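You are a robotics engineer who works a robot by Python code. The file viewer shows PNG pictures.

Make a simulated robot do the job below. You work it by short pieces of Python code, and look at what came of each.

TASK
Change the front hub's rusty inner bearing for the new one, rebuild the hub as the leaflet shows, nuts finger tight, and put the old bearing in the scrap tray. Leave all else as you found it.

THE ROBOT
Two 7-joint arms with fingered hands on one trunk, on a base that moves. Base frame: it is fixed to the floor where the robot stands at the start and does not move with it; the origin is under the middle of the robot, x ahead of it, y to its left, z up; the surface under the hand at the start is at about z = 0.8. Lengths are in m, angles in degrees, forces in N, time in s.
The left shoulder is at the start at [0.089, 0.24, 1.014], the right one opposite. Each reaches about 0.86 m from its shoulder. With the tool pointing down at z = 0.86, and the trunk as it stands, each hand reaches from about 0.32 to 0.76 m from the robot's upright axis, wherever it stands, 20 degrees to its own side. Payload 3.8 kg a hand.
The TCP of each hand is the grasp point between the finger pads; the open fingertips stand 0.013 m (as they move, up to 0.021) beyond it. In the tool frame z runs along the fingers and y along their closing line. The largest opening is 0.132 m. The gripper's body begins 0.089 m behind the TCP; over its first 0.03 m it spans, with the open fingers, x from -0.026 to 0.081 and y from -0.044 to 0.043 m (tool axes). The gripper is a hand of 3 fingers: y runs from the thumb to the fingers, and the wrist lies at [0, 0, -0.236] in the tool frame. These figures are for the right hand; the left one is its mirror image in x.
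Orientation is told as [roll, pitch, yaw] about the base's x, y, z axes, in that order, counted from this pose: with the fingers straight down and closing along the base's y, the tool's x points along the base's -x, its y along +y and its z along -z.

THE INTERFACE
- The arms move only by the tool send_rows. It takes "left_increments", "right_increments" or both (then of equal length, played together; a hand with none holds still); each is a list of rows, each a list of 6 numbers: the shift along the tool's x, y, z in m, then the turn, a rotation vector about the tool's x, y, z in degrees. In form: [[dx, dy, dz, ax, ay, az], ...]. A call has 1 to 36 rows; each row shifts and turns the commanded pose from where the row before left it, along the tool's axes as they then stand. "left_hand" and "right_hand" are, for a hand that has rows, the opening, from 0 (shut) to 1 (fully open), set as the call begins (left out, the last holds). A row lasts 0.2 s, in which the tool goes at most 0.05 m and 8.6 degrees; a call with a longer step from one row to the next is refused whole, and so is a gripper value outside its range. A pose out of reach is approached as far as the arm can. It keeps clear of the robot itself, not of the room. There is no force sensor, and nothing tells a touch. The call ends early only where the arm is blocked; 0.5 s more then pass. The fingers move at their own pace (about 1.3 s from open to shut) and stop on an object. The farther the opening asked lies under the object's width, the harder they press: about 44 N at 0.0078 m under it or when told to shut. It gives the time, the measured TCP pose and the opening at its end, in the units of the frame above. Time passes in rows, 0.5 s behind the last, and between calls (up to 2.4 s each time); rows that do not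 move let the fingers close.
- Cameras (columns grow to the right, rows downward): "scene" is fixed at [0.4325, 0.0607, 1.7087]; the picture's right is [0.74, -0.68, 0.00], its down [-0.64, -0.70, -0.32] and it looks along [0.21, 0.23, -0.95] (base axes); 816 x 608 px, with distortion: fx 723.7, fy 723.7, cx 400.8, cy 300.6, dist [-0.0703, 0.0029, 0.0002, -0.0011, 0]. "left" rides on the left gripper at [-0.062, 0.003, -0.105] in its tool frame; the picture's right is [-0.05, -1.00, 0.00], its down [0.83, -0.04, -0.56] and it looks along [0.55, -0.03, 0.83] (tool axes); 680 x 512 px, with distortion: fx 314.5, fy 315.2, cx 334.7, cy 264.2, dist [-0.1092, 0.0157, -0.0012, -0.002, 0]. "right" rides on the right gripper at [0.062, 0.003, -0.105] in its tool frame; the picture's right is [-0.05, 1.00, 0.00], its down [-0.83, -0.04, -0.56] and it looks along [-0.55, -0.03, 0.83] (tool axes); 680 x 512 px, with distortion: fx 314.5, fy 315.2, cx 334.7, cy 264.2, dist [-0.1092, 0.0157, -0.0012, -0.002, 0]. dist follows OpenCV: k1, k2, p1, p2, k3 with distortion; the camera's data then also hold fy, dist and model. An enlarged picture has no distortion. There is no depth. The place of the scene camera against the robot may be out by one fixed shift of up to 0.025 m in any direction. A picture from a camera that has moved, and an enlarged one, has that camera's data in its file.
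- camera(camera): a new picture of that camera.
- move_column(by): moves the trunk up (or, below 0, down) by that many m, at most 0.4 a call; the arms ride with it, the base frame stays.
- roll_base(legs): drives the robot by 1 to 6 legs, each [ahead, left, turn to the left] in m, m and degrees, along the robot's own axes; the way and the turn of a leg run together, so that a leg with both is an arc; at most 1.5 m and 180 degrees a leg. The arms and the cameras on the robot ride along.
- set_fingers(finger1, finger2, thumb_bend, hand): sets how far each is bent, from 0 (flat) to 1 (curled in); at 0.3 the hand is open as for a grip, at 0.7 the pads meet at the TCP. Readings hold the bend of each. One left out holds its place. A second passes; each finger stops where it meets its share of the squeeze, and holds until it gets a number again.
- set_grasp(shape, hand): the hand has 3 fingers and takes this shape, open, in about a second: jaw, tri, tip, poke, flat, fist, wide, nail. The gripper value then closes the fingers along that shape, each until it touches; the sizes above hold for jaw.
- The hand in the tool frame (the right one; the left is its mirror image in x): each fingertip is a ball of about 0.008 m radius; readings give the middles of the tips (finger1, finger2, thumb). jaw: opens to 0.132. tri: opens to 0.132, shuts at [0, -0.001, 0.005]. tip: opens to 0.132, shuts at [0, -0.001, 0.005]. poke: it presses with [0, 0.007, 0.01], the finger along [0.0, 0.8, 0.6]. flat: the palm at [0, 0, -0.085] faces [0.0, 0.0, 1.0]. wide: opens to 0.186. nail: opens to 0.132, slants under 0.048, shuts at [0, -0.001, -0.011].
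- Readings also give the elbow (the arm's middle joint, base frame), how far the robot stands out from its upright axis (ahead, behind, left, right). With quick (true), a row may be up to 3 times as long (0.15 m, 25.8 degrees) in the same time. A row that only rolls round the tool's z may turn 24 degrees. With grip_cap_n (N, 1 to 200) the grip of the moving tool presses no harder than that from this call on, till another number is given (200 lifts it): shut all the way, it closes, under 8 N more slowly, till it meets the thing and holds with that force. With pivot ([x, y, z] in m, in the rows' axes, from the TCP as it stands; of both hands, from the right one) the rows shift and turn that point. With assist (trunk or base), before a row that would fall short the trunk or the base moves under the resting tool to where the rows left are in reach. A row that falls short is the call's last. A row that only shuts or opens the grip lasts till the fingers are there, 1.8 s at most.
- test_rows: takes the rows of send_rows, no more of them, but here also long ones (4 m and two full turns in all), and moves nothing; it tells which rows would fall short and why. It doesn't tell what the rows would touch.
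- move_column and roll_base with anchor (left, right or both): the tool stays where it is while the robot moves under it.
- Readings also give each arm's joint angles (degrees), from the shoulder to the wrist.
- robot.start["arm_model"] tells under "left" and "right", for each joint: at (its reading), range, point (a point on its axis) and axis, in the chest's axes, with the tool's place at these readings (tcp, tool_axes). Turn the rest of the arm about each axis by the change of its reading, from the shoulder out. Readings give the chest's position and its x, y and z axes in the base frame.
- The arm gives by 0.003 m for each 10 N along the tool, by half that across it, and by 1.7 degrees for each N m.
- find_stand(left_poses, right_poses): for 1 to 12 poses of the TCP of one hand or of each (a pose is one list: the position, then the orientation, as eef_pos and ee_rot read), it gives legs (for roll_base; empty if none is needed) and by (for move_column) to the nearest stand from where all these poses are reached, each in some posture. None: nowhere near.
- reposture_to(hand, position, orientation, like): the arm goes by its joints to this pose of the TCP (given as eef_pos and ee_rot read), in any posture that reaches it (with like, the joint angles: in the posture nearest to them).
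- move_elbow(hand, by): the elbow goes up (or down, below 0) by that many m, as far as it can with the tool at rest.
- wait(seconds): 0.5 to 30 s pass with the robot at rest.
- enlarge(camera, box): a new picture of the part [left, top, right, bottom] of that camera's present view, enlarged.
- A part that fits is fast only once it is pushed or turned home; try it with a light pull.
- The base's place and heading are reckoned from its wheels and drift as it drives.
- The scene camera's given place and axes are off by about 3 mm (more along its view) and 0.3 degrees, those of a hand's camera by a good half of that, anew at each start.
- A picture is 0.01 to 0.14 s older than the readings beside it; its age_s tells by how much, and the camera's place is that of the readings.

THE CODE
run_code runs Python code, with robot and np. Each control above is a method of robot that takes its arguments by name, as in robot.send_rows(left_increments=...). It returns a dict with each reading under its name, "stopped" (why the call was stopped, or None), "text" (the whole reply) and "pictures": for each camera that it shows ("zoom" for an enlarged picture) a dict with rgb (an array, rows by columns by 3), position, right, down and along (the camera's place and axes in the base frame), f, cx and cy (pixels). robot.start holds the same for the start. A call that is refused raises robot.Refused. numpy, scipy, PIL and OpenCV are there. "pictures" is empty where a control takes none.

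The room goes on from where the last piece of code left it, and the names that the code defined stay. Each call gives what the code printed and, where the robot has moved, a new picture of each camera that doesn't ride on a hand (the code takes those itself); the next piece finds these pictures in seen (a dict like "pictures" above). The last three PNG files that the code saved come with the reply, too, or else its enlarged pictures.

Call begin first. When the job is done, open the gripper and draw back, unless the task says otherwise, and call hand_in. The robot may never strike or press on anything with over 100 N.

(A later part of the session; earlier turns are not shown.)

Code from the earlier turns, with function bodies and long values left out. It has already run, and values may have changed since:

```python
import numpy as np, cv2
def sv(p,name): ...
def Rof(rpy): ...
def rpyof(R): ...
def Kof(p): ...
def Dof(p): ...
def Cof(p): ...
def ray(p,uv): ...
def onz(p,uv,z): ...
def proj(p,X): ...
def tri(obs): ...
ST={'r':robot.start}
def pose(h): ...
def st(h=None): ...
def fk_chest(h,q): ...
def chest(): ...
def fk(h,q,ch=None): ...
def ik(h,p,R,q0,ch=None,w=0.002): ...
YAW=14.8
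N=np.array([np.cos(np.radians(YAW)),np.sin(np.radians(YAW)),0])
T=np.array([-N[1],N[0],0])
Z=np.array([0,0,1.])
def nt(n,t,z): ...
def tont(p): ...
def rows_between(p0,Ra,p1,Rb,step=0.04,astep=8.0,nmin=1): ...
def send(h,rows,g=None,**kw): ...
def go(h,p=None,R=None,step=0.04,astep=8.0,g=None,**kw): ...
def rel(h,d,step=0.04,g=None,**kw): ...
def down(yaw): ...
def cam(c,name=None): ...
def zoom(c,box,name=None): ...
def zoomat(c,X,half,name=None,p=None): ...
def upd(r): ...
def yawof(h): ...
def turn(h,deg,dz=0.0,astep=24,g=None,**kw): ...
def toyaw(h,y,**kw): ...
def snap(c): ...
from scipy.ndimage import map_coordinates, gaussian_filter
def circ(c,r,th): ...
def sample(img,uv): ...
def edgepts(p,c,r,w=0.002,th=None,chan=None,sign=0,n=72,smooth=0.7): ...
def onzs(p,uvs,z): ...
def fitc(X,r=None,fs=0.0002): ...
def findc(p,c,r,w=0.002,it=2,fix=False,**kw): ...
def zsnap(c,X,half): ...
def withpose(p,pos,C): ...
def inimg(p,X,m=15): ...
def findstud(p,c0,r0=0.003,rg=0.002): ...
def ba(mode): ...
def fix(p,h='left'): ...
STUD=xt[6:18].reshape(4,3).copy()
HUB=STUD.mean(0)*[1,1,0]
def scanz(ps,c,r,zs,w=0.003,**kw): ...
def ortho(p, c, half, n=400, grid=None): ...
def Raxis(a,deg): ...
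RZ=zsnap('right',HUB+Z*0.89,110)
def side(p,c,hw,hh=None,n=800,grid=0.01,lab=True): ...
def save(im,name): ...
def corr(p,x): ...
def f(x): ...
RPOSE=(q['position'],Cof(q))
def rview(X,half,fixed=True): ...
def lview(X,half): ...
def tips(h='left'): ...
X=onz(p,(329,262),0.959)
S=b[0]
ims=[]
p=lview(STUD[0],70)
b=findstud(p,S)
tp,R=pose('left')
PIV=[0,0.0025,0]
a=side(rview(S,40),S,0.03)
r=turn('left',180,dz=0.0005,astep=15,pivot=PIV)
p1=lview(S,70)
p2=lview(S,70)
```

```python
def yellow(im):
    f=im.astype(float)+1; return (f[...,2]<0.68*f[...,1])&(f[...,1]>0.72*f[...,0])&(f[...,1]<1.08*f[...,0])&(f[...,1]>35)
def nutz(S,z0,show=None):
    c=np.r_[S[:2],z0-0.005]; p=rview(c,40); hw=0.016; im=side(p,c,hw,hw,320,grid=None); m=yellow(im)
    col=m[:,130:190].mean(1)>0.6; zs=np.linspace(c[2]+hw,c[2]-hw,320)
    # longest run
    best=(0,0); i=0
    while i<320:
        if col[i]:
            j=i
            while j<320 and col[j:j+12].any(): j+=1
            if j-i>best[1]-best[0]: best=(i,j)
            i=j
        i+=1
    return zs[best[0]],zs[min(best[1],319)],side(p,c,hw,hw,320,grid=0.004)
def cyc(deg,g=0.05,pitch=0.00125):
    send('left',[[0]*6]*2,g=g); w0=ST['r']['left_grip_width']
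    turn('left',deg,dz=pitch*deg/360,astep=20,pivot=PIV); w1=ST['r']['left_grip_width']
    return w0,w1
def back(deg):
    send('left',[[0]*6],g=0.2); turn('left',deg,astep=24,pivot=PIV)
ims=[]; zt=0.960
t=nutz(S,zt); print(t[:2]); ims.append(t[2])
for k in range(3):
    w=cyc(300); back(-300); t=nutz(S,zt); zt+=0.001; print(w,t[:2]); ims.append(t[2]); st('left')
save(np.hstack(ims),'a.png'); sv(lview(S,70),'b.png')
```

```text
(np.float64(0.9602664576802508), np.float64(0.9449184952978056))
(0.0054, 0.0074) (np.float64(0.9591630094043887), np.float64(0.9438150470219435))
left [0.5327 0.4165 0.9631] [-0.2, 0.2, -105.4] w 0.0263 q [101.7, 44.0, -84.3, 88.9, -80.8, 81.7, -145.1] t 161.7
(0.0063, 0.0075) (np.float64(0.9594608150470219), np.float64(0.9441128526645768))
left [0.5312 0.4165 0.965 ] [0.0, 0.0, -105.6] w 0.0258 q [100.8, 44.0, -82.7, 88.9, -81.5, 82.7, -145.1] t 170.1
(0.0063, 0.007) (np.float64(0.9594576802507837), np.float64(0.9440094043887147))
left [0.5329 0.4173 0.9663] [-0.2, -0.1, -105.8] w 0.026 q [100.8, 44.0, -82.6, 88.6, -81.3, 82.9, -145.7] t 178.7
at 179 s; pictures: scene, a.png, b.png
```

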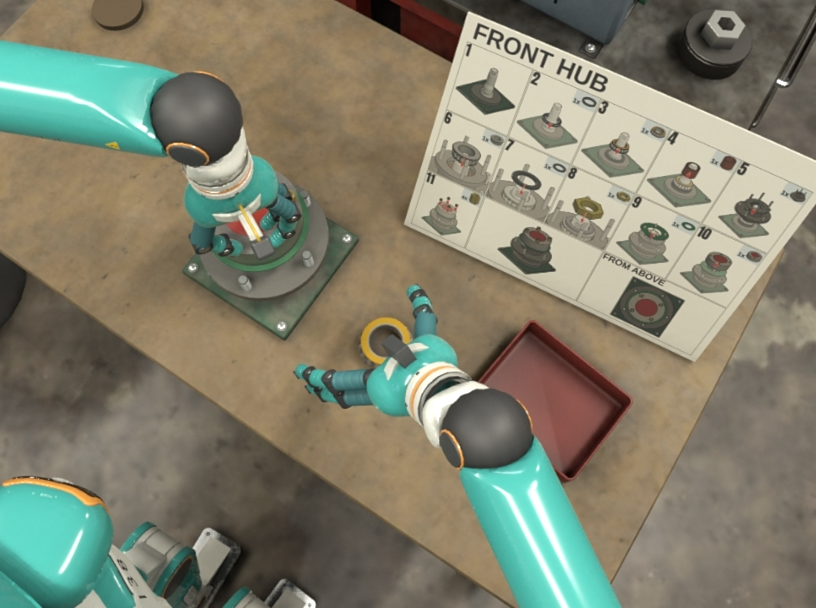

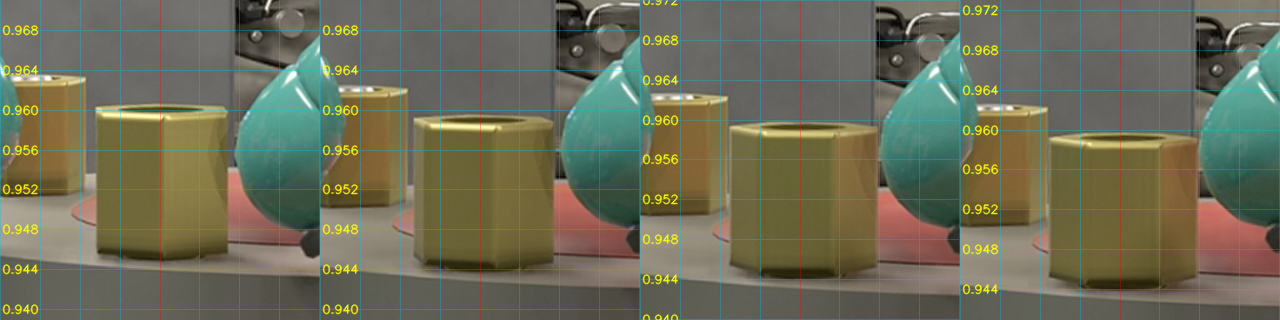

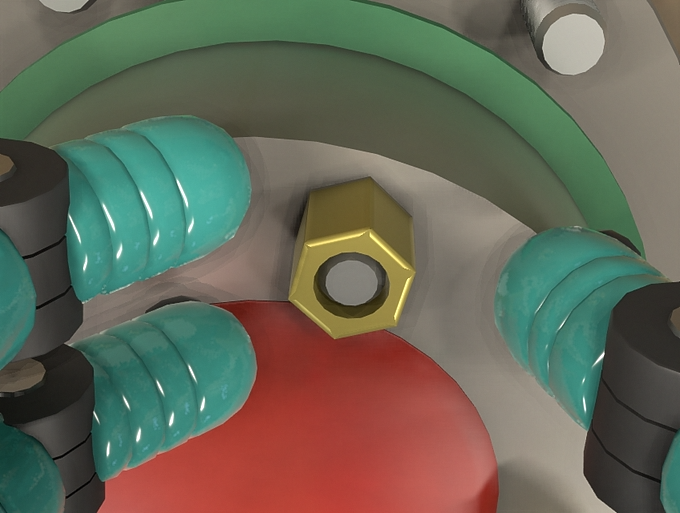

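```python
def hexfit(p,c,af,w=0.0025,chan=None,init=None):
    # fit centre and angle of the top-face hexagon by image gradient along its edges; angle = yaw of a flat's normal
    img=gaussian_filter(p['rgb'].astype(float),(1.0,1.0,0))
    s=np.linspace(-0.35,0.35,7)*af/np.sqrt(3)
    def score(x):
        a=x[2]+np.radians(60)*np.arange(6); n=np.c_[np.cos(a),np.sin(a),0*a]; t=np.c_[-np.sin(a),np.cos(a),0*a]
        B=np.array([x[0],x[1],c[2]])+n[:,None]*af/2+t[:,None]*s[None,:,None]
        d=n[:,None]*0.0003
        vi=sample(img,proj(p,(B-d).reshape(-1,3))); vo=sample(img,proj(p,(B+d).reshape(-1,3)))
        return np.sqrt(np.linalg.norm(vi-vo,axis=1)).mean()
    best=max(((score((c[0]+dx,c[1]+dy,a)),c[0]+dx,c[1]+dy,a) for dx in np.linspace(-w,w,7) for dy in np.linspace(-w,w,7) for a in np.radians(np.arange(0,60,6))))
    x=np.array(best[1:]); sc=best[0]; stp=np.array([w/6,w/6,np.radians(3)])
    for it in range(5):
        imp=True
        while imp:
            imp=False
            for k in range(3):
                for sg in (1,-1):
                    y=x.copy(); y[k]+=sg*stp[k]; s2=score(y)
                    if s2>sc: x,sc,imp=y,s2,True
        stp/=2
    return np.array([x[0],x[1],c[2]]),np.degrees(x[2])%60,sc
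def drawhex(p,c,af,ang,im=None):
    im=p['rgb'].copy() if im is None else im
    a=np.radians(ang+30+60*np.arange(6)); uv=proj(p,np.array(c)+np.c_[np.cos(a),np.sin(a),0*a]*af/np.sqrt(3))
    cv2.polylines(im,[np.round(uv*16).astype(np.int32)],True,(255,0,255),1,cv2.LINE_AA,4); return im
def hexyaw(ang,near): # hand yaw whose y axis is on a flat's normal
    y=ang-90; return y+60*np.round((near-y)/60)
p=lview(S,70); c,ang,sc=hexfit(p,np.r_[S[:2],0.960],0.013); print(c,ang,sc,hexyaw(ang,-100)); save(drawhex(p,c,0.013,ang),'a.png')
y=hexyaw(ang,-100); R=down(y); go('left',c*[1,1,0]+Z*0.9615-R[:,1]*0.0025,R,step=0.008); st('left')
send('left',[[0]*6]*2,g=0.065); tips()
a=side(rview(S,40),S,0.025,n=600,grid=0.005)
rel('left',Z*0.005,step=0.002); tips(); st('left')
save(np.hstack([a,side(rview(S,40),S,0.025,n=600,grid=0.005)]),'b.png'); sv(lview(S,70),'c.png')
```

```text
[0.5351 0.4163 0.96  ] 31.125000000000004 10.28085506782067 -118.875
left [0.5332 0.4176 0.962 ] [-0.2, -0.1, -118.6] w 0.026 q [99.9, 43.8, -82.1, 88.6, -82.1, 83.1, -158.4] t 179.5
w 0.0075 [0.7, 0.7, 0.68] [[-0.0114, 0.009, 0.0048], [0.0124, 0.0093, 0.004], [-0.0005, -0.0117, 0.0033]]
w 0.0075 [0.69, 0.69, 0.68] [[-0.012, 0.0118, 0.0052], [0.0117, 0.0117, 0.0047], [0.0, -0.0104, 0.0039]]
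left [0.5318 0.4188 0.9675] [-0.2, -0.1, -118.5] w 0.0075 q [100.3, 44.0, -81.8, 88.7, -81.7, 83.5, -158.3] t 182.1
at 182 s; pictures: scene, a.png, b.png, c.png
```

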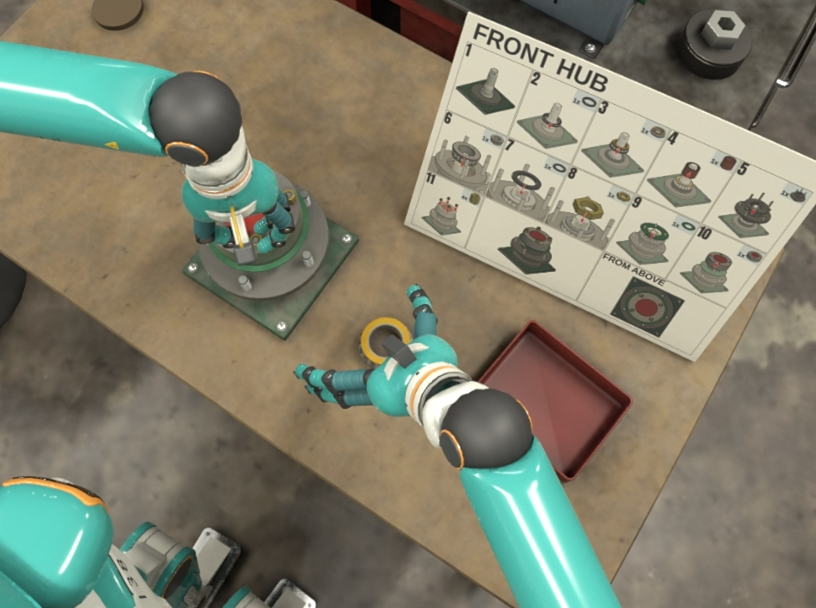

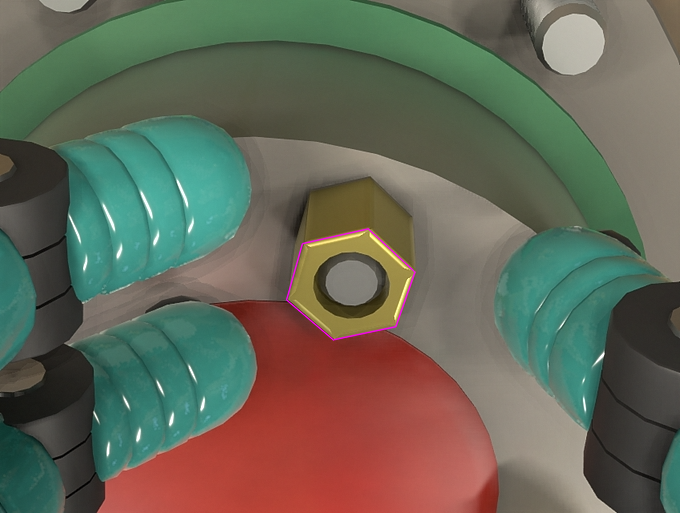

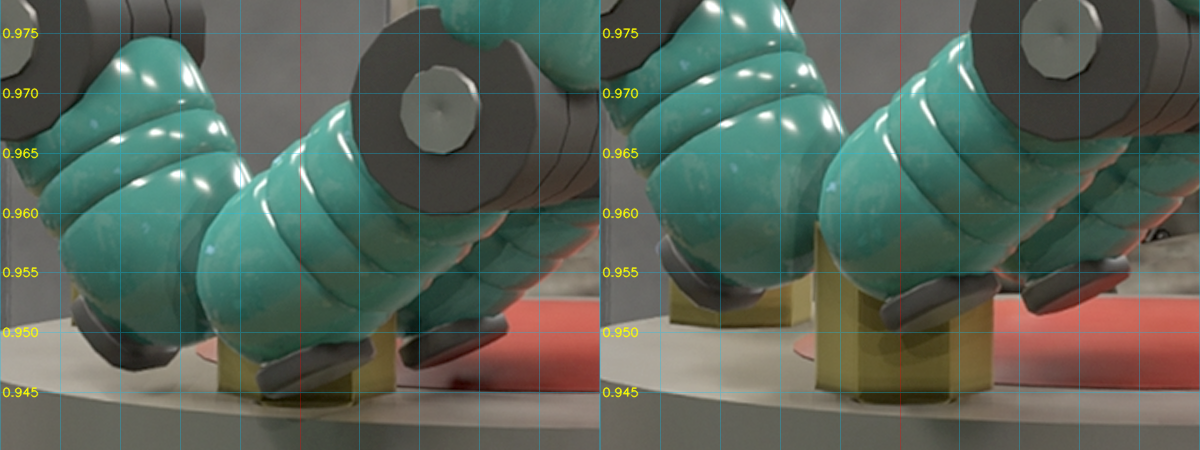

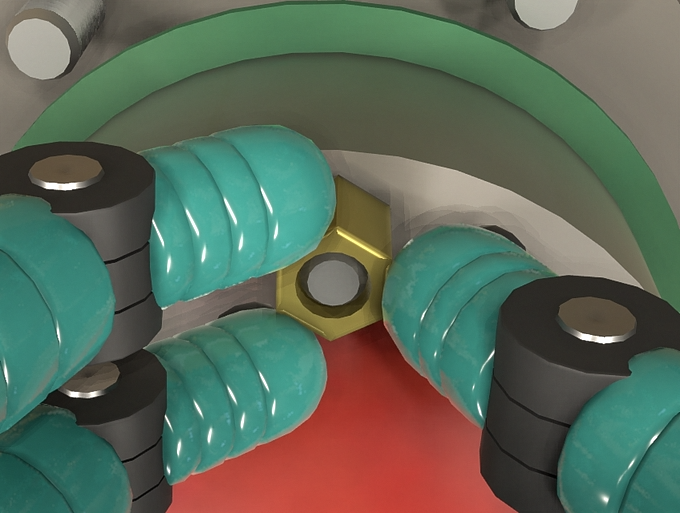

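```python
send('left',[[0]*6],g=0.2)
go('left',c*[1,1,0]+Z*0.961-R[:,1]*0.0025,R,step=0.008); st('left')
send('left',[[0]*6]*2,g=0,grip_cap_n=6); tips()
a=side(rview(S,40),S,0.025,n=600,grid=0.005); l1=lview(S,70)
rel('left',Z*0.005,step=0.002); tips(); st('left')
save(np.hstack([a,side(rview(S,40),S,0.025,n=600,grid=0.005)]),'b.png'); save(np.hstack([l1['rgb'],lview(S,70)['rgb']]),'c.png')
```

```text
left [0.5337 0.4154 0.9612] [0.3, 0.2, -119.0] w 0.0263 q [100.3, 43.7, -83.3, 88.8, -82.1, 81.7, -158.6] t 183.8
w 0.0 [0.72, 0.71, 0.7] [[-0.0115, 0.0018, 0.0051], [0.0118, 0.0059, 0.0048], [-0.0001, -0.0058, 0.0039]]
w 0.0 [0.73, 0.72, 0.7] [[-0.0126, 0.0006, 0.0039], [0.0127, 0.0029, 0.0037], [-0.0004, -0.0053, 0.0043]]
left [0.5327 0.417  0.9617] [0.1, 0.3, -118.9] w 0.0 q [100.5, 43.9, -83.2, 89.0, -81.9, 82.1, -158.5] t 186.3
at 186 s; pictures: scene, b.png, c.png
```

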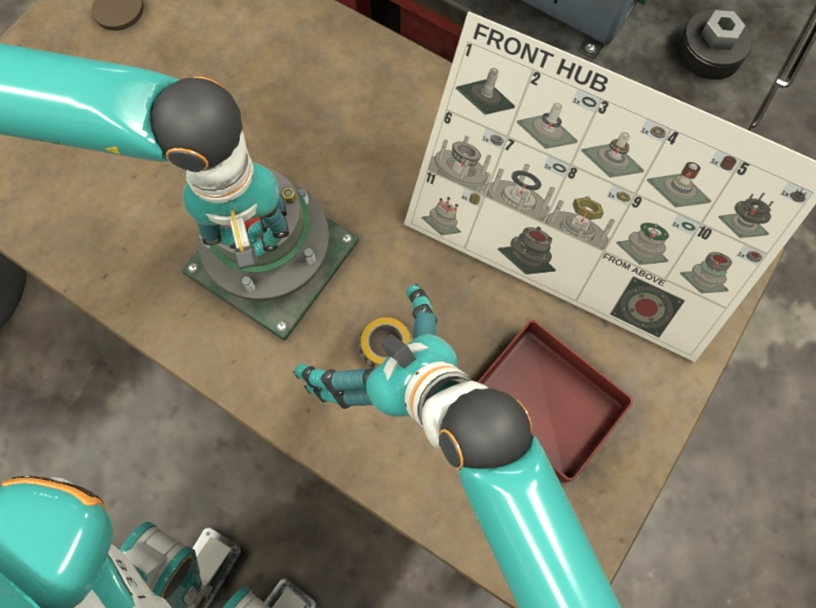

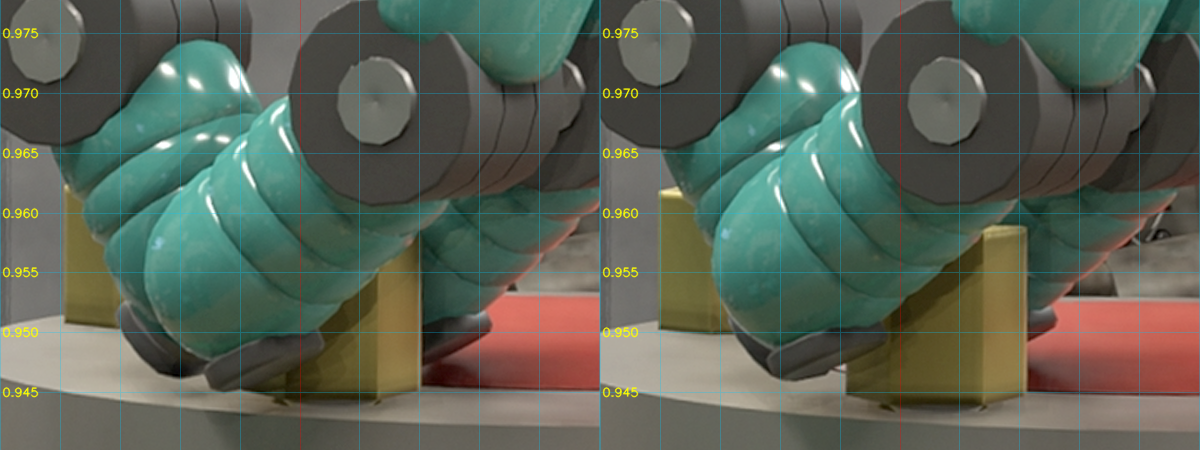

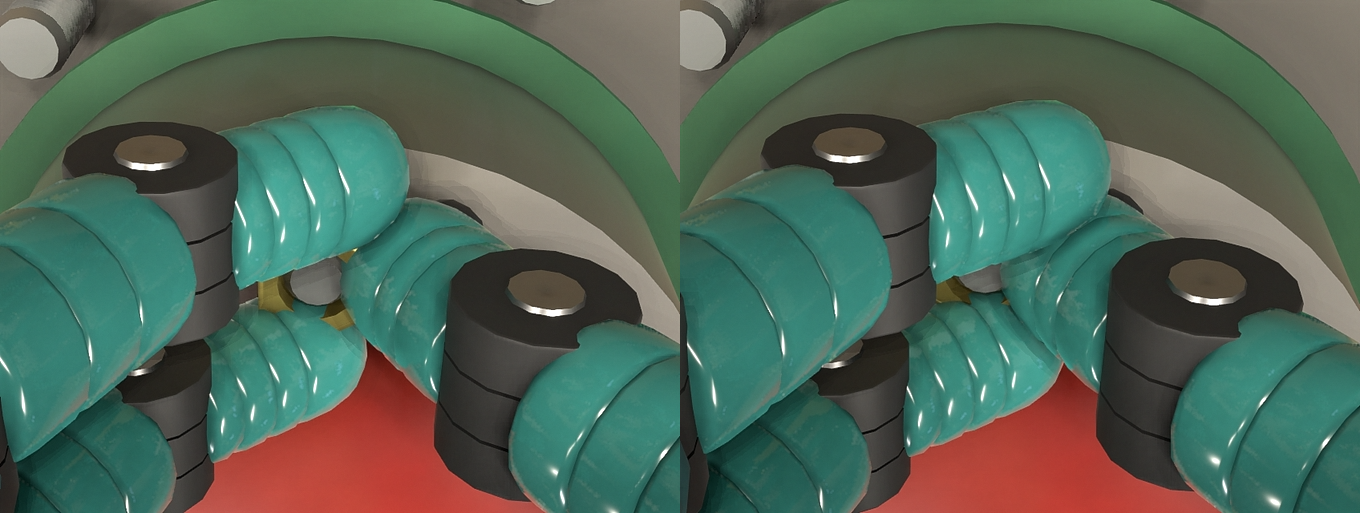

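```python
send('left',[[0]*6],g=0.2); st('left')
go('left',S*[1,1,0]+Z*0.995,down(-92))
upd(robot.set_grasp(shape='nail',hand='left'))
ims=[];ls=[]
for g in (0.25,0.1,0.03):
    send('left',[[0]*6]*2,g=g); tips(); tp,R=pose('left'); ims.append(side(rview(tp+Z*0.01,50),tp+Z*0.01,0.035,n=500,grid=0.005)); ls.append(cv2.resize(lview(tp,80)['rgb'],(500,375)))
st('left')
save(np.vstack([np.hstack(ims),np.hstack(ls)]),'a.png')
```

```text
left [0.5345 0.4163 0.965 ] [0.5, 0.2, -119.0] w 0.0308 q [100.7, 43.8, -83.0, 88.8, -81.7, 82.2, -158.6] t 187.7
w 0.0336 [0.65, 0.65, 0.48] [[-0.0129, 0.0244, -0.011], [0.0125, 0.0239, -0.0103], [0.0005, -0.0261, -0.0119]]
w 0.0128 [0.71, 0.71, 0.56] [[-0.0117, 0.0148, -0.0107], [0.0114, 0.015, -0.0098], [0.0001, -0.016, -0.0123]]
w 0.0038 [0.73, 0.73, 0.87] [[-0.0122, 0.0098, -0.0113], [0.0118, 0.0101, -0.0109], [-0.0001, -0.0109, -0.0114]]
left [0.5336 0.4171 0.9956] [-0.1, 0.0, -92.1] w 0.0038 q [103.7, 44.4, -82.4, 87.6, -78.6, 84.7, -132.8] t 195.6
at 196 s; pictures: scene, a.png
```

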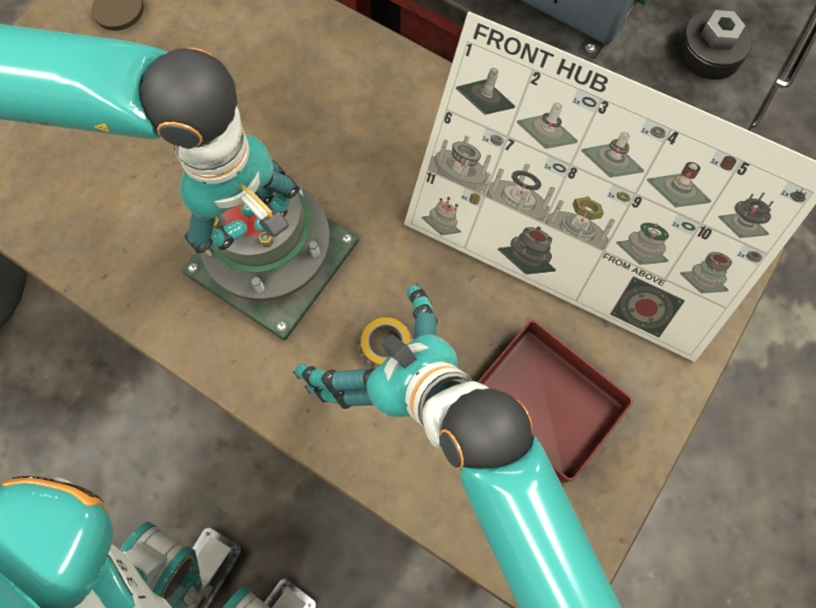

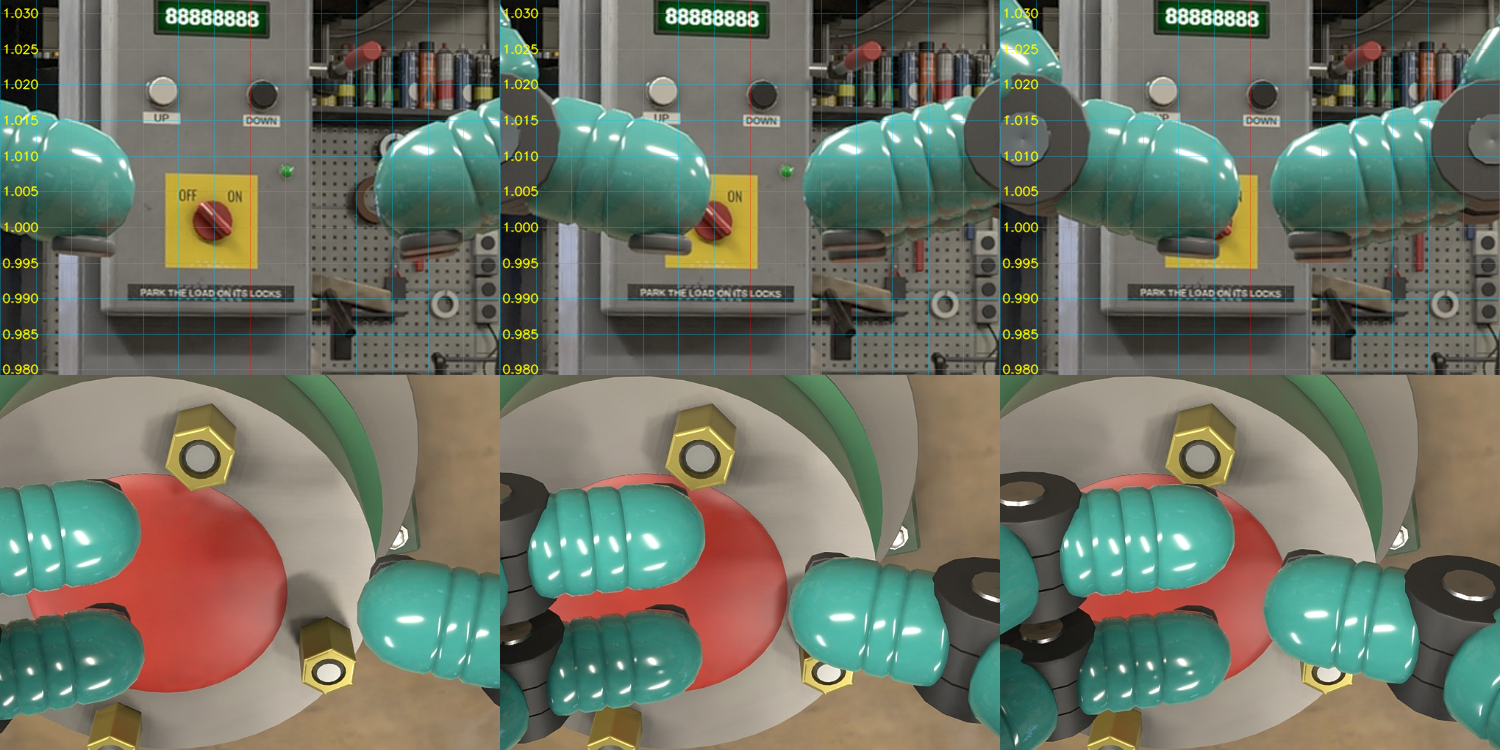

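```python
upd(robot.set_grasp(shape='tip',hand='left')); send('left',[[0]*6],g=0.2,grip_cap_n=200)
for b in (0.63,0.66,0.68,0.69,0.70,0.71,0.63):
    r=upd(robot.set_fingers(finger1=b,finger2=b,thumb_bend=b,hand='left')); print(b,end=' '); tips()
print(r['text'][:600])
p=lview(S,100); c,ang,sc=hexfit(p,np.r_[HUB[:2]+(Raxis(Z,14)@(STUD[0]-HUB))[:2],0.960],0.013,w=0.005); print(c,ang,sc); save(drawhex(p,c,0.013,ang),'a.png')
```

```text
0.63 w 0.027 [0.63, 0.63, 0.63] [[-0.0123, 0.0205, 0.0056], [0.0121, 0.0202, 0.0055], [-0.0004, -0.0204, 0.0045]]
0.66 w 0.0176 [0.66, 0.66, 0.66] [[-0.0122, 0.0148, 0.0047], [0.012, 0.0149, 0.0045], [-0.0001, -0.0162, 0.0033]]
0.68 w 0.0115 [0.68, 0.68, 0.68] [[-0.0125, 0.0108, 0.0047], [0.0122, 0.0113, 0.0056], [-0.0002, -0.0123, 0.0039]]
0.69 w 0.0083 [0.69, 0.69, 0.69] [[-0.0117, 0.0103, 0.0049], [0.0121, 0.01, 0.0044], [-0.0008, -0.0115, 0.0034]]
0.7 w 0.0058 [0.7, 0.7, 0.7] [[-0.0123, 0.0083, 0.0049], [0.0112, 0.0085, 0.0045], [0.0001, -0.009, 0.0041]]
0.71 w 0.0029 [0.71, 0.71, 0.71] [[-0.0121, 0.0059, 0.0044], [0.0115, 0.0059, 0.005], [0.0, -0.0068, 0.0039]]
0.63 w 0.0266 [0.63, 0.63, 0.63] [[-0.0121, 0.0182, 0.0043], [0.0123, 0.0194, 0.0063], [0.0001, -0.0203, 0.003]]
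time_s: 205.1
left_eef_pos: [0.5336, 0.4171, 0.9956]
left_ee_rot: [-0.1, 0.0, -92.1]
left_grip_width: 0.0266
left_shape: fingers
left_bend: [0.63, 0.63, 0.63]
left_fingertips: [[-0.0121, 0.0182, 0.0043], [0.0123, 0.0194, 0.0063], [0.0001, -0.0203, 0.003]]
left_joint angles: [103.7, 44.4, -82.4, 87.6, -78.6, 84.7, -132.8]
left_elbow: [0.3192, 0.6234, 1.2546]
right_eef_pos: [0.5496, 0.2543, 0.9499]
right_ee_rot: [-0.1, -45.2, 87.9]
right_grip_width: 0.1323
right_shape: jaw
right_bend: [0.3, 0.3, 0.3]
right_fingertips: [[0.0111, 0.0743, 0.0054], [-0.0119, 0.0744, 0.0044], [0.0, -0.0752, 0.0043]]

[0.5423 0.4078 0.96  ] 49.12500000000001 6.948624102655832
at 205 s; pictures: scene, a.png
```

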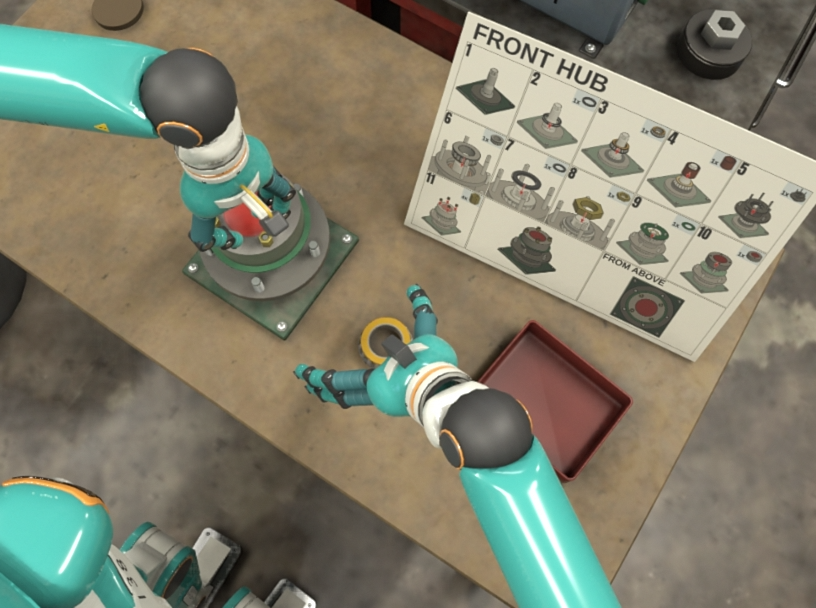

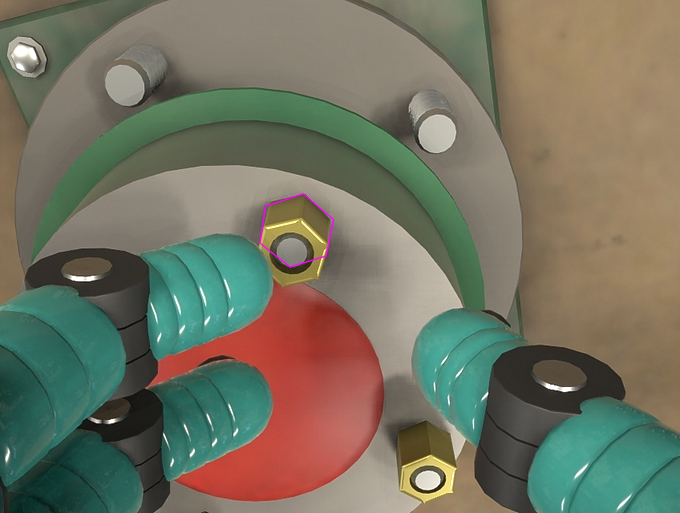

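```python
def fing(f,t=None,h='left'):
    return upd(robot.set_fingers(finger1=f,finger2=f,thumb_bend=f if t is None else t,hand=h))
def studpos(phi): return HUB+0.046*np.array([np.cos(np.radians(phi)),np.sin(np.radians(phi)),0])+Z*0.959
def phiof(X): return np.degrees(np.arctan2(X[1]-HUB[1],X[0]-HUB[0]))
X=onz(p,(292,250),0.959); b=findstud(p,X,rg=0.001); S=b[0]; print(b,phiof(S),np.linalg.norm((S-HUB)[:2]))
c,ang,sc=hexfit(p,np.r_[S[:2],0.960],0.013,w=0.0005); print(c,ang,sc)
y=hexyaw(ang,-95); R=down(y); go('left',S*[1,1,0]+Z*0.98-R[:,1]*0.0025,R); go('left',S*[1,1,0]+Z*0.9615-R[:,1]*0.0025,R,step=0.008); st('left')
ims=[]
for bb in (0.69,0.70,0.71):
    fing(bb); tips(); ims.append(lview(S,60)['rgb'])
turn('left',90,dz=0.0003,astep=15,pivot=PIV); tips(); st('left'); ims.append(lview(S,60)['rgb'])
save(np.vstack([np.hstack(ims[:2]),np.hstack(ims[2:])]),'a.png')
```

```text
(array([0.5433, 0.4125, 0.959 ]), np.float64(0.002985266615213642), np.float64(1.355861775816699e-05)) -105.99394251065004 0.046179833846841455
[0.5434 0.4124 0.96  ] 45.0 8.700927753915058
left [0.5414 0.4123 0.961 ] [-0.1, -0.1, -104.5] w 0.0269 q [100.3, 42.0, -82.9, 85.7, -81.7, 82.5, -145.5] t 207.1
w 0.0091 [0.69, 0.69, 0.69] [[-0.0117, 0.0099, 0.0065], [0.0117, 0.0086, 0.005], [0.0003, -0.0111, 0.0043]]
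w 0.0071 [0.7, 0.7, 0.7] [[-0.0114, 0.0099, 0.0049], [0.0116, 0.0074, 0.0055], [-0.0003, -0.0108, 0.0047]]
w 0.0039 [0.71, 0.71, 0.7] [[-0.0118, 0.0071, 0.0043], [0.0117, 0.0076, 0.0041], [0.0001, -0.0083, 0.0034]]
w 0.0044 [0.71, 0.71, 0.69] [[-0.0115, 0.0069, 0.0034], [0.0123, 0.0062, 0.0036], [0.0, -0.0085, 0.0026]]
left [0.5434 0.4095 0.9619] [-0.1, -0.5, -14.5] w 0.0044 q [103.8, 41.8, -88.4, 85.6, -78.2, 78.3, -55.7] t 212.3
at 212 s; pictures: scene, a.png
```

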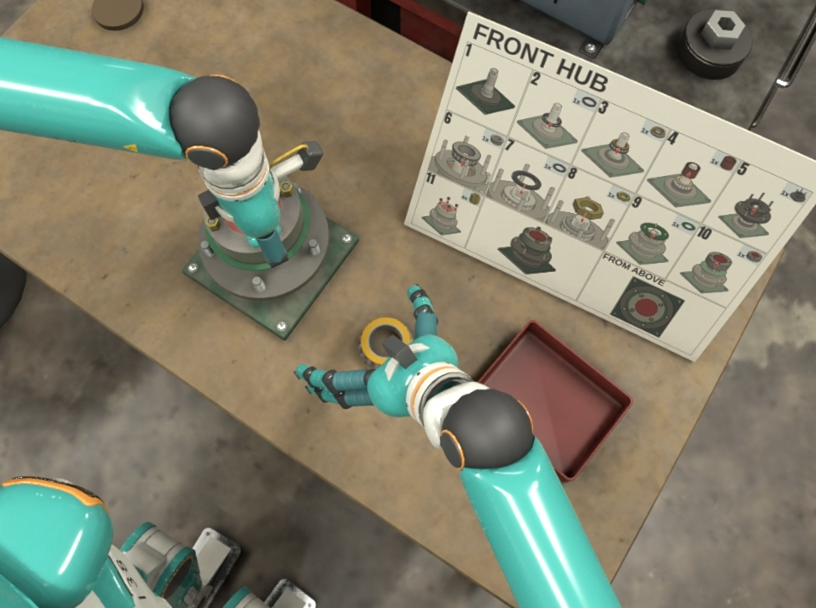

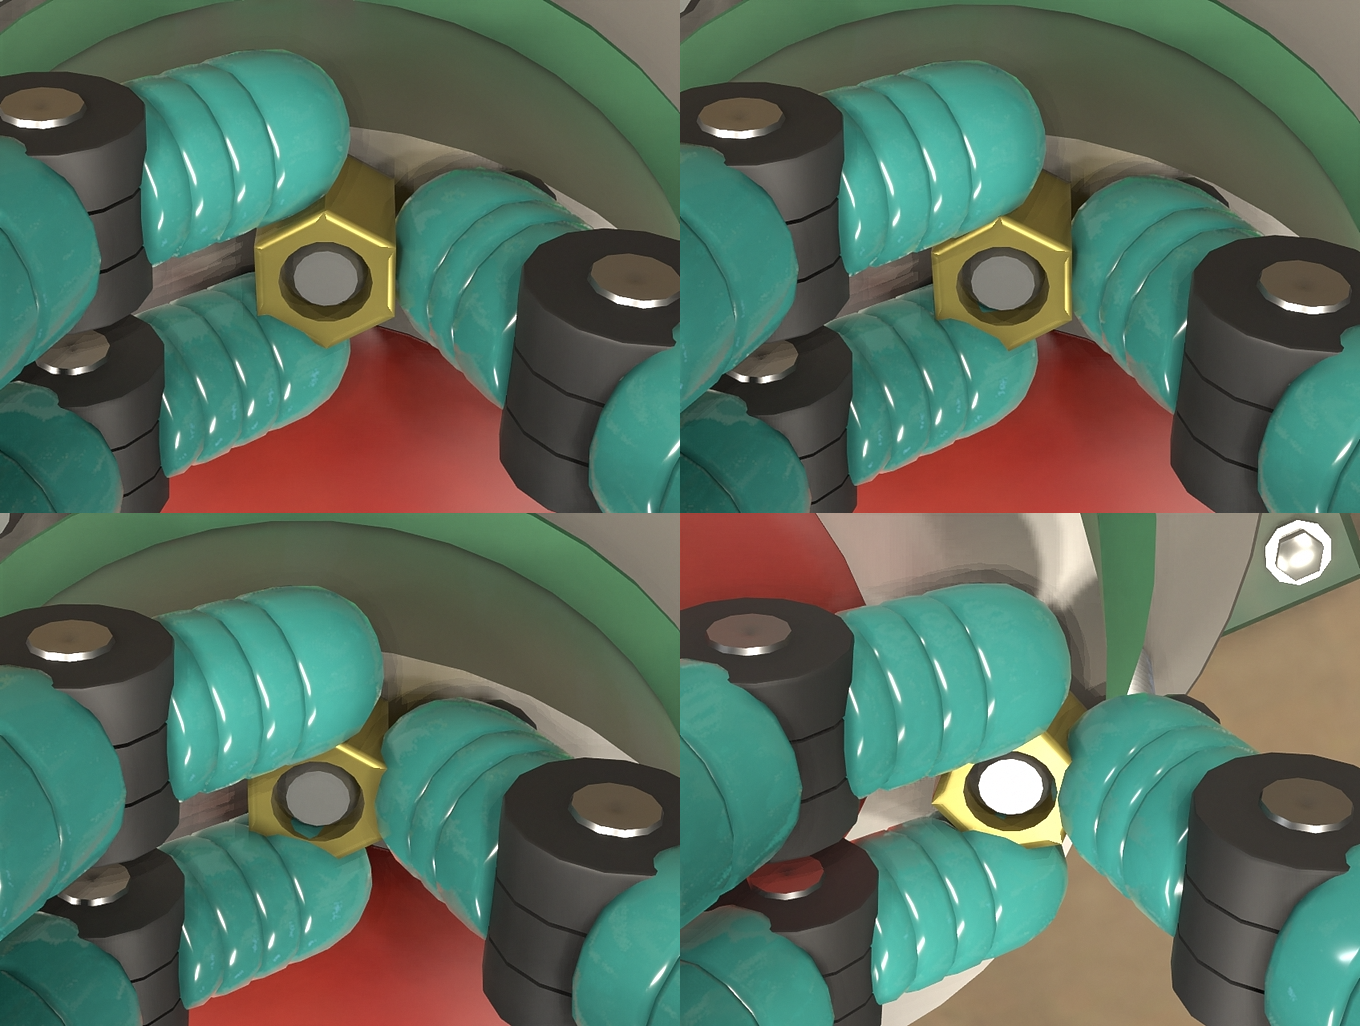

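```python
def meas(S,zt=0.960,name=None):
    p=lview(S,60); b=findstud(p,np.r_[S[:2],0.959],rg=0.0015); S2=b[0] if b else S
    c,ang,sc=hexfit(p,np.r_[S2[:2],zt],0.013,w=0.0005); return S2,ang,drawhex(p,c,0.013,ang)
fing(0.63); S,ang,im=meas(S); print(S,ang,phiof(S)); ims=[im]
for d in (20,20,-20):
    y=hexyaw(ang,-60); R=down(y); toyaw('left',y,pivot=PIV); go('left',S*[1,1,0]+Z*0.9615-R[:,1]*0.0025,R)
    fing(0.705); tips(); turn('left',d,astep=10,pivot=PIV); fing(0.63); a0=ang; S,ang,im=meas(S); ims.append(im); print(d,(ang-a0+30)%60-30,S,phiof(S))
save(np.vstack([np.hstack(ims[:2]),np.hstack(ims[2:])]),'a.png')
```

```text
[0.5455 0.4128 0.959 ] 57.9375 -103.50801215264036
w 0.0074 [0.7, 0.71, 0.7] [[-0.0115, 0.009, 0.0051], [0.012, 0.0068, 0.0049], [0.0008, -0.0113, 0.005]]
20 12.1875 [0.5462 0.4134 0.959 ] -102.73568052905402
w 0.0082 [0.69, 0.7, 0.69] [[-0.0119, 0.009, 0.0052], [0.0125, 0.007, 0.0053], [0.0005, -0.0106, 0.0035]]
20 21.562499999999993 [0.5465 0.4144 0.959 ] -102.66240540736086
w 0.0089 [0.69, 0.72, 0.7] [[-0.012, 0.0105, 0.0046], [0.012, 0.0045, 0.0043], [0.0004, -0.0119, 0.0054]]
-20 -14.437499999999993 [0.5469 0.414  0.959 ] -102.00579228751964
at 230 s; pictures: scene, a.png
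```

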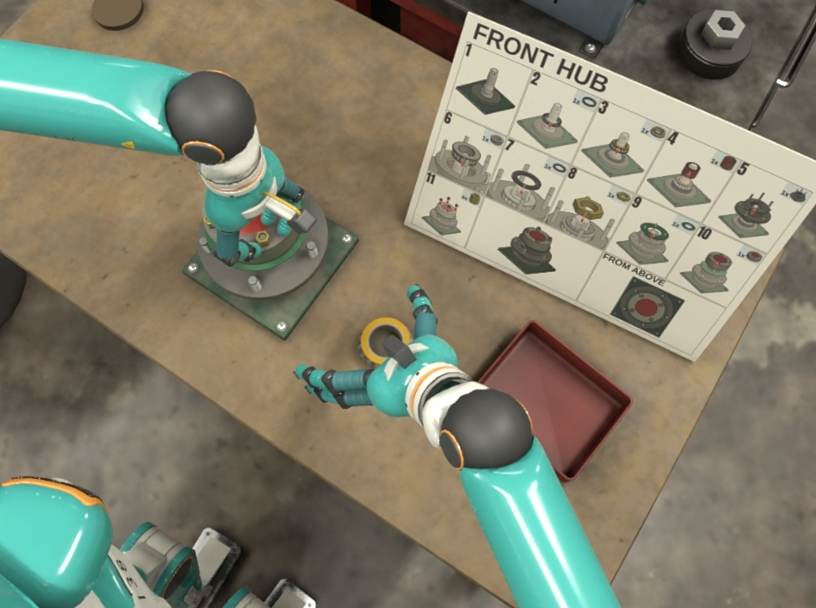

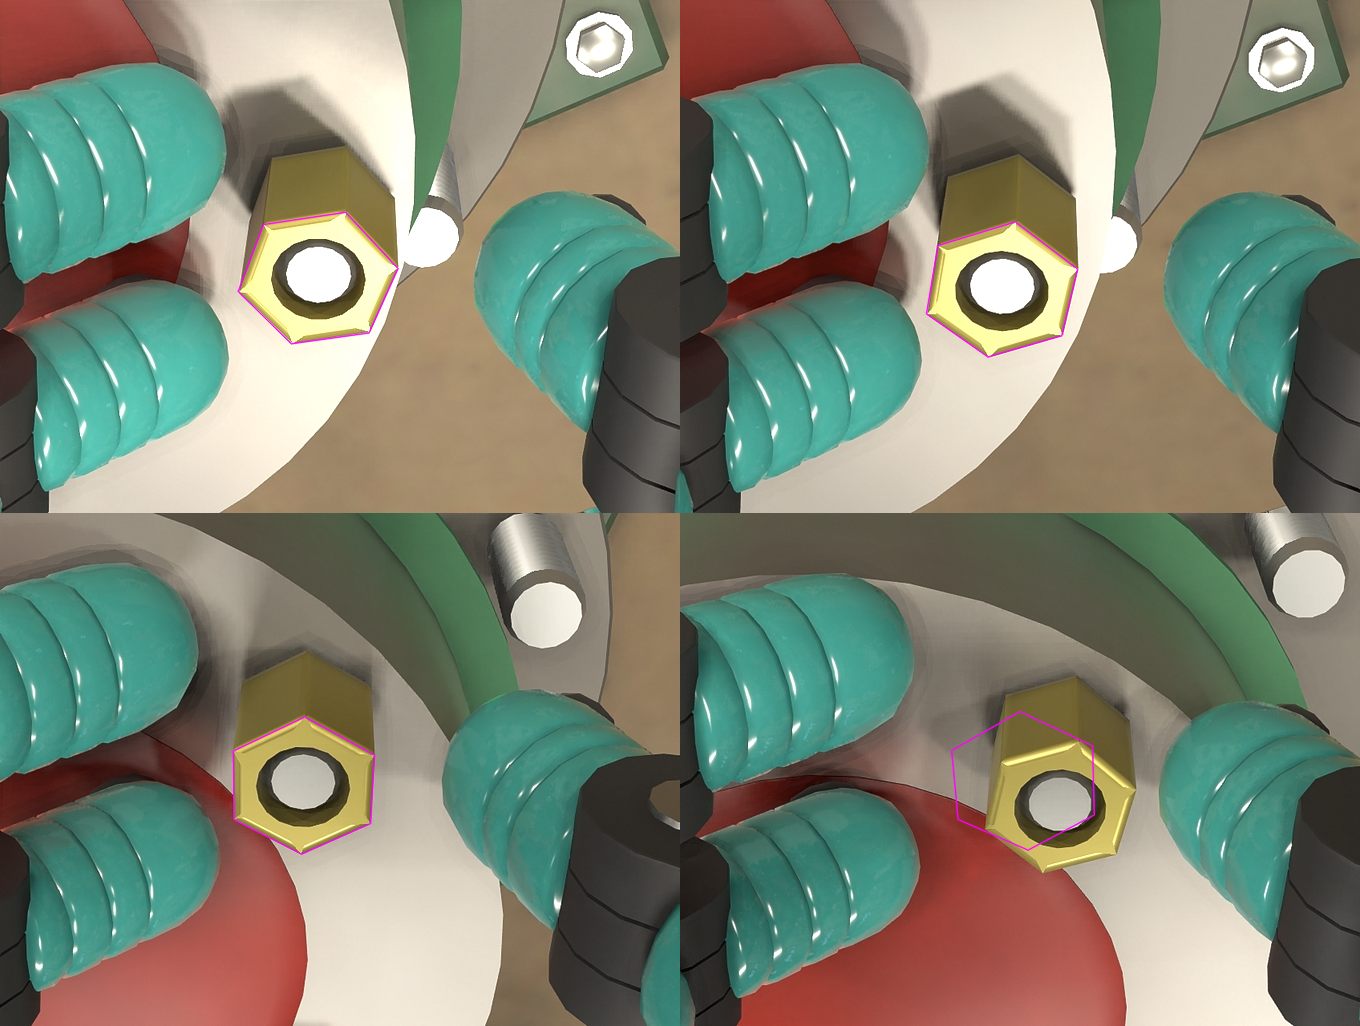

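```python
RREF=withpose(RZ,*RPOSE)
def match(ref,cur,box,rg=30):
    x0,y0,x1,y1=box; g=lambda im:cv2.GaussianBlur(cv2.cvtColor(im,cv2.COLOR_RGB2GRAY).astype(np.float32),(0,0),1)
    hp=lambda a:a-cv2.GaussianBlur(a,(0,0),6)
    t=hp(g(ref))[y0:y1,x0:x1]; X0=max(x0-rg,0); Y0=max(y0-rg,0); s=hp(g(cur))[Y0:y1+rg,X0:x1+rg]
    m=cv2.matchTemplate(s,t,cv2.TM_CCOEFF_NORMED); j,i=np.unravel_index(m.argmax(),m.shape)
    def sub(a,b,c): return 0.5*(a-c)/(a-2*b+c)
    di=sub(*m[j,i-1:i+2]) if 0<i<m.shape[1]-1 else 0; dj=sub(*m[j-1:j+2,i]) if 0<j<m.shape[0]-1 else 0
    return np.array([X0+i+di-x0,Y0+j+dj-y0]),m.max()
def boxof(pz,pf):
    pass
def warp_to(ref,cur):
    # cur resampled to ref's intrinsics (same camera axes)
    H=Kof(ref)@np.linalg.inv(Kof(cur)); return cv2.warpPerspective(cur['rgb'],H,ref['rgb'].shape[1::-1],flags=cv2.INTER_CUBIC)
RPATCH=[(85,25,160,95),(480,105,530,165)]
def rreg(verbose=False):
    global RPOSE
    cur=zsnap('right',HUB+Z*0.88,115); im=warp_to(RREF,cur); ds=[match(RREF['rgb'],im,b) for b in RPATCH]
    if verbose: print(ds)
    ds=[d for d,s in ds if s>0.6]
    if not ds: print('rreg failed'); return
    d=np.mean(ds,0); C=Cof(RREF); f=RREF['f']
    RPOSE=(RREF['position']-C@np.array([d[0],d[1],0])/f*0.26,C)
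def rv(X,hw,n=600,grid=0.005,hh=None):
    rreg(); X=np.array(X,float); dist=np.linalg.norm(X-RPOSE[0]); p=rview(X,max(43,int(315*hw*1.0/dist)+8)); return side(p,X,hw,hh,n=n,grid=grid)
rreg(True)
def locate(phi0,rg=14,half=90,zt=None):
    p=lview(studpos(phi0),half); img=gaussian_filter(p['rgb'].astype(float),(1,1,0))[...,2:3]; th=np.linspace(0,2*np.pi,24,endpoint=False); best=(-1e9,)
    for ph in np.arange(phi0-rg,phi0+rg,0.4):
        for dr in (-0.001,-0.0005,0,0.0005,0.001):
            c=HUB+(studpos(ph)-HUB)*[1+dr/0.046,1+dr/0.046,1]
            d=sample(img,proj(p,circ(c,0.0025,th)))-sample(img,proj(p,circ(c,0.0036,th)))
            s=np.percentile(d,35)
            if s>best[0]: best=(s,c)
    c=best[1]; return c,p,best[0]
S,p,sc=locate(-102); print(S,phiof(S),sc); c,ang,_=hexfit(p,np.r_[S[:2],0.9605],0.013,w=0.0005); save(drawhex(p,c,0.013,ang),'a.png'); print(c,ang)
save(rv(S,0.025,grid=0.002),'b.png')
```

```text
[(array([-1.8151, -3.5463]), np.float32(0.96356994)), (array([-1.097 , -2.3714]), np.float32(0.95601344))]
[0.544  0.4135 0.959 ] -105.59999999999978 1.2479496874893832
[0.5432 0.4141 0.9605] 52.5
at 235 s; pictures: a.png, b.png
```

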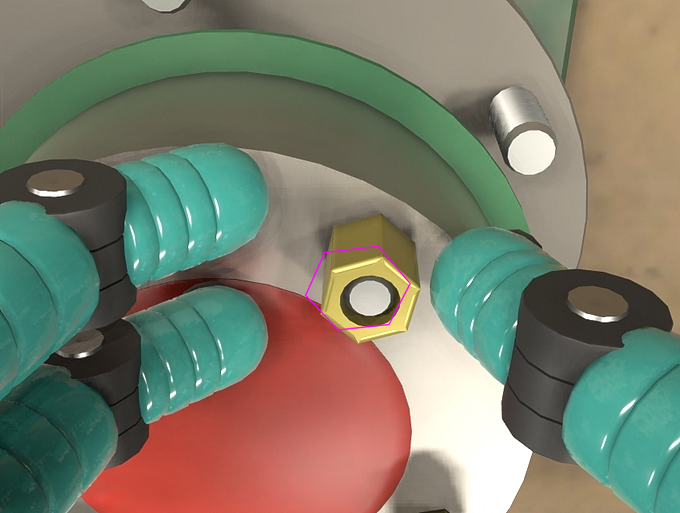

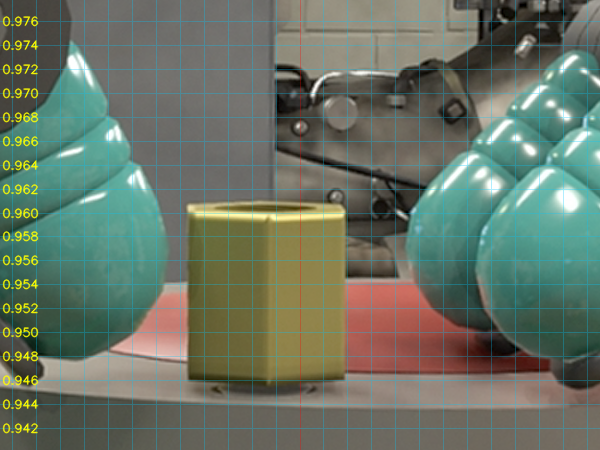

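```python
X=onz(p,(368,298),0.959); print(X,phiof(X),np.linalg.norm((X-HUB)[:2])); st('left')
def locnut(p,c0,zt,rg=0.008):
    # template search in a top view at the nut's top: yellow ring round a not-yellow hole
    half=rg+0.008; n=int(round(2*half/0.0001))+1; im=ortho(p,np.r_[c0[:2],zt],half,n).astype(float)
    yl=np.clip((im[...,1]-im[...,2])/60,0,1).astype(np.float32)
    a=np.arange(-70,71)*0.0001; rr=np.hypot(a[:,None],a[None]); ring=(rr>0.0046)&(rr<0.0063); hole=rr<0.0038
    k=(ring/ring.sum()-hole/hole.sum()).astype(np.float32); m=cv2.filter2D(yl,-1,k); b=80; m=m[b:-b,b:-b]
    j,i=np.unravel_index(m.argmax(),m.shape); c=np.r_[c0[:2],zt]+N*(half-(j+b)*0.0001)+T*(half-(i+b)*0.0001)
    c2,ang,sc=hexfit(p,c,0.013,w=0.0004); return c2,ang,m.max()
c,ang,sc=locnut(p,S,0.9605); print(c,ang,sc,np.linalg.norm((c-HUB)[:2])); save(drawhex(p,c,0.013,ang),'a.png')
```

```text
[0.5411 0.416  0.959 ] -110.11213053356879 0.043525181408168835
left [0.5445 0.4148 0.9621] [0.3, -0.1, -78.2] w 0.0271 q [101.7, 42.0, -85.1, 85.2, -80.5, 80.8, -119.8] t 229.8
[0.5409 0.4156 0.9605] 1.125 0.7499542 0.04398497407791126
at 235 s; pictures: a.png
```

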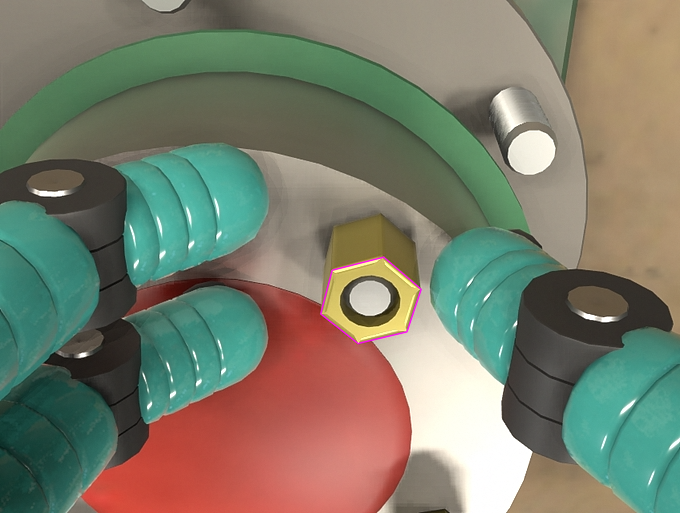

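```python
def findarc(p,c,r,w=0.003,fix_=True,**kw):
    th=np.linspace(0,2*np.pi,180,endpoint=False); th=np.array([t for t in th if inimg(p,circ(c,r,np.array([t]))[0],8)])
    return findc(p,c,r,w,it=3,fix=fix_,th=th,**kw)
pf=fix(snap('left')); 
for pp in (p,pf):
    print(findarc(pp,HUB+Z*0.945,0.0334,0.004,chan=[1,-1,0],sign=-1)[0]-HUB, findarc(pp,HUB+Z*0.909,0.063,0.004,chan=[-1,1,0],sign=-1)[0]-HUB)
r=upd(robot.wait(seconds=0.5)); print(r['text'][-420:]); st('left')
print(fk('left',r['left_joint angles'])[0])
sv(pf,'a.png')
```

```text
[-0.0005  0.0026  0.945 ] [-0.0004  0.0022  0.909 ]
[-0.0005  0.0025  0.945 ] [-0.0004  0.0019  0.909 ]
[-0.0119, 0.0744, 0.0044], [0.0, -0.0752, 0.0043]]
right_joint angles: [57.8, 63.3, -48.7, 112.4, 91.4, -50.5, -110.7]
right_elbow: [0.4239, -0.1879, 1.1063]
trunk travel left (down, up): [-0.473, 0.008]
robot x, y, heading: [0.0742, 0.2196, 14.8]
stands out: [0.562, 0.28, 0.392, 0.552]
chest position: [0.0678, 0.2164, 1.1783]
chest axes: [[0.9546, 0.2514, -0.1597], [-0.2547, 0.967, 0.0001], [0.1545, 0.0406, 0.9872]]
left [0.5435 0.4134 0.9617] [0.3, -0.3, -78.3] w 0.0271 q [101.7, 42.0, -85.1, 85.3, -80.4, 80.9, -119.7] t 238.7
[0.5452 0.4142 0.9625]
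at 239 s; pictures: scene, a.png
```

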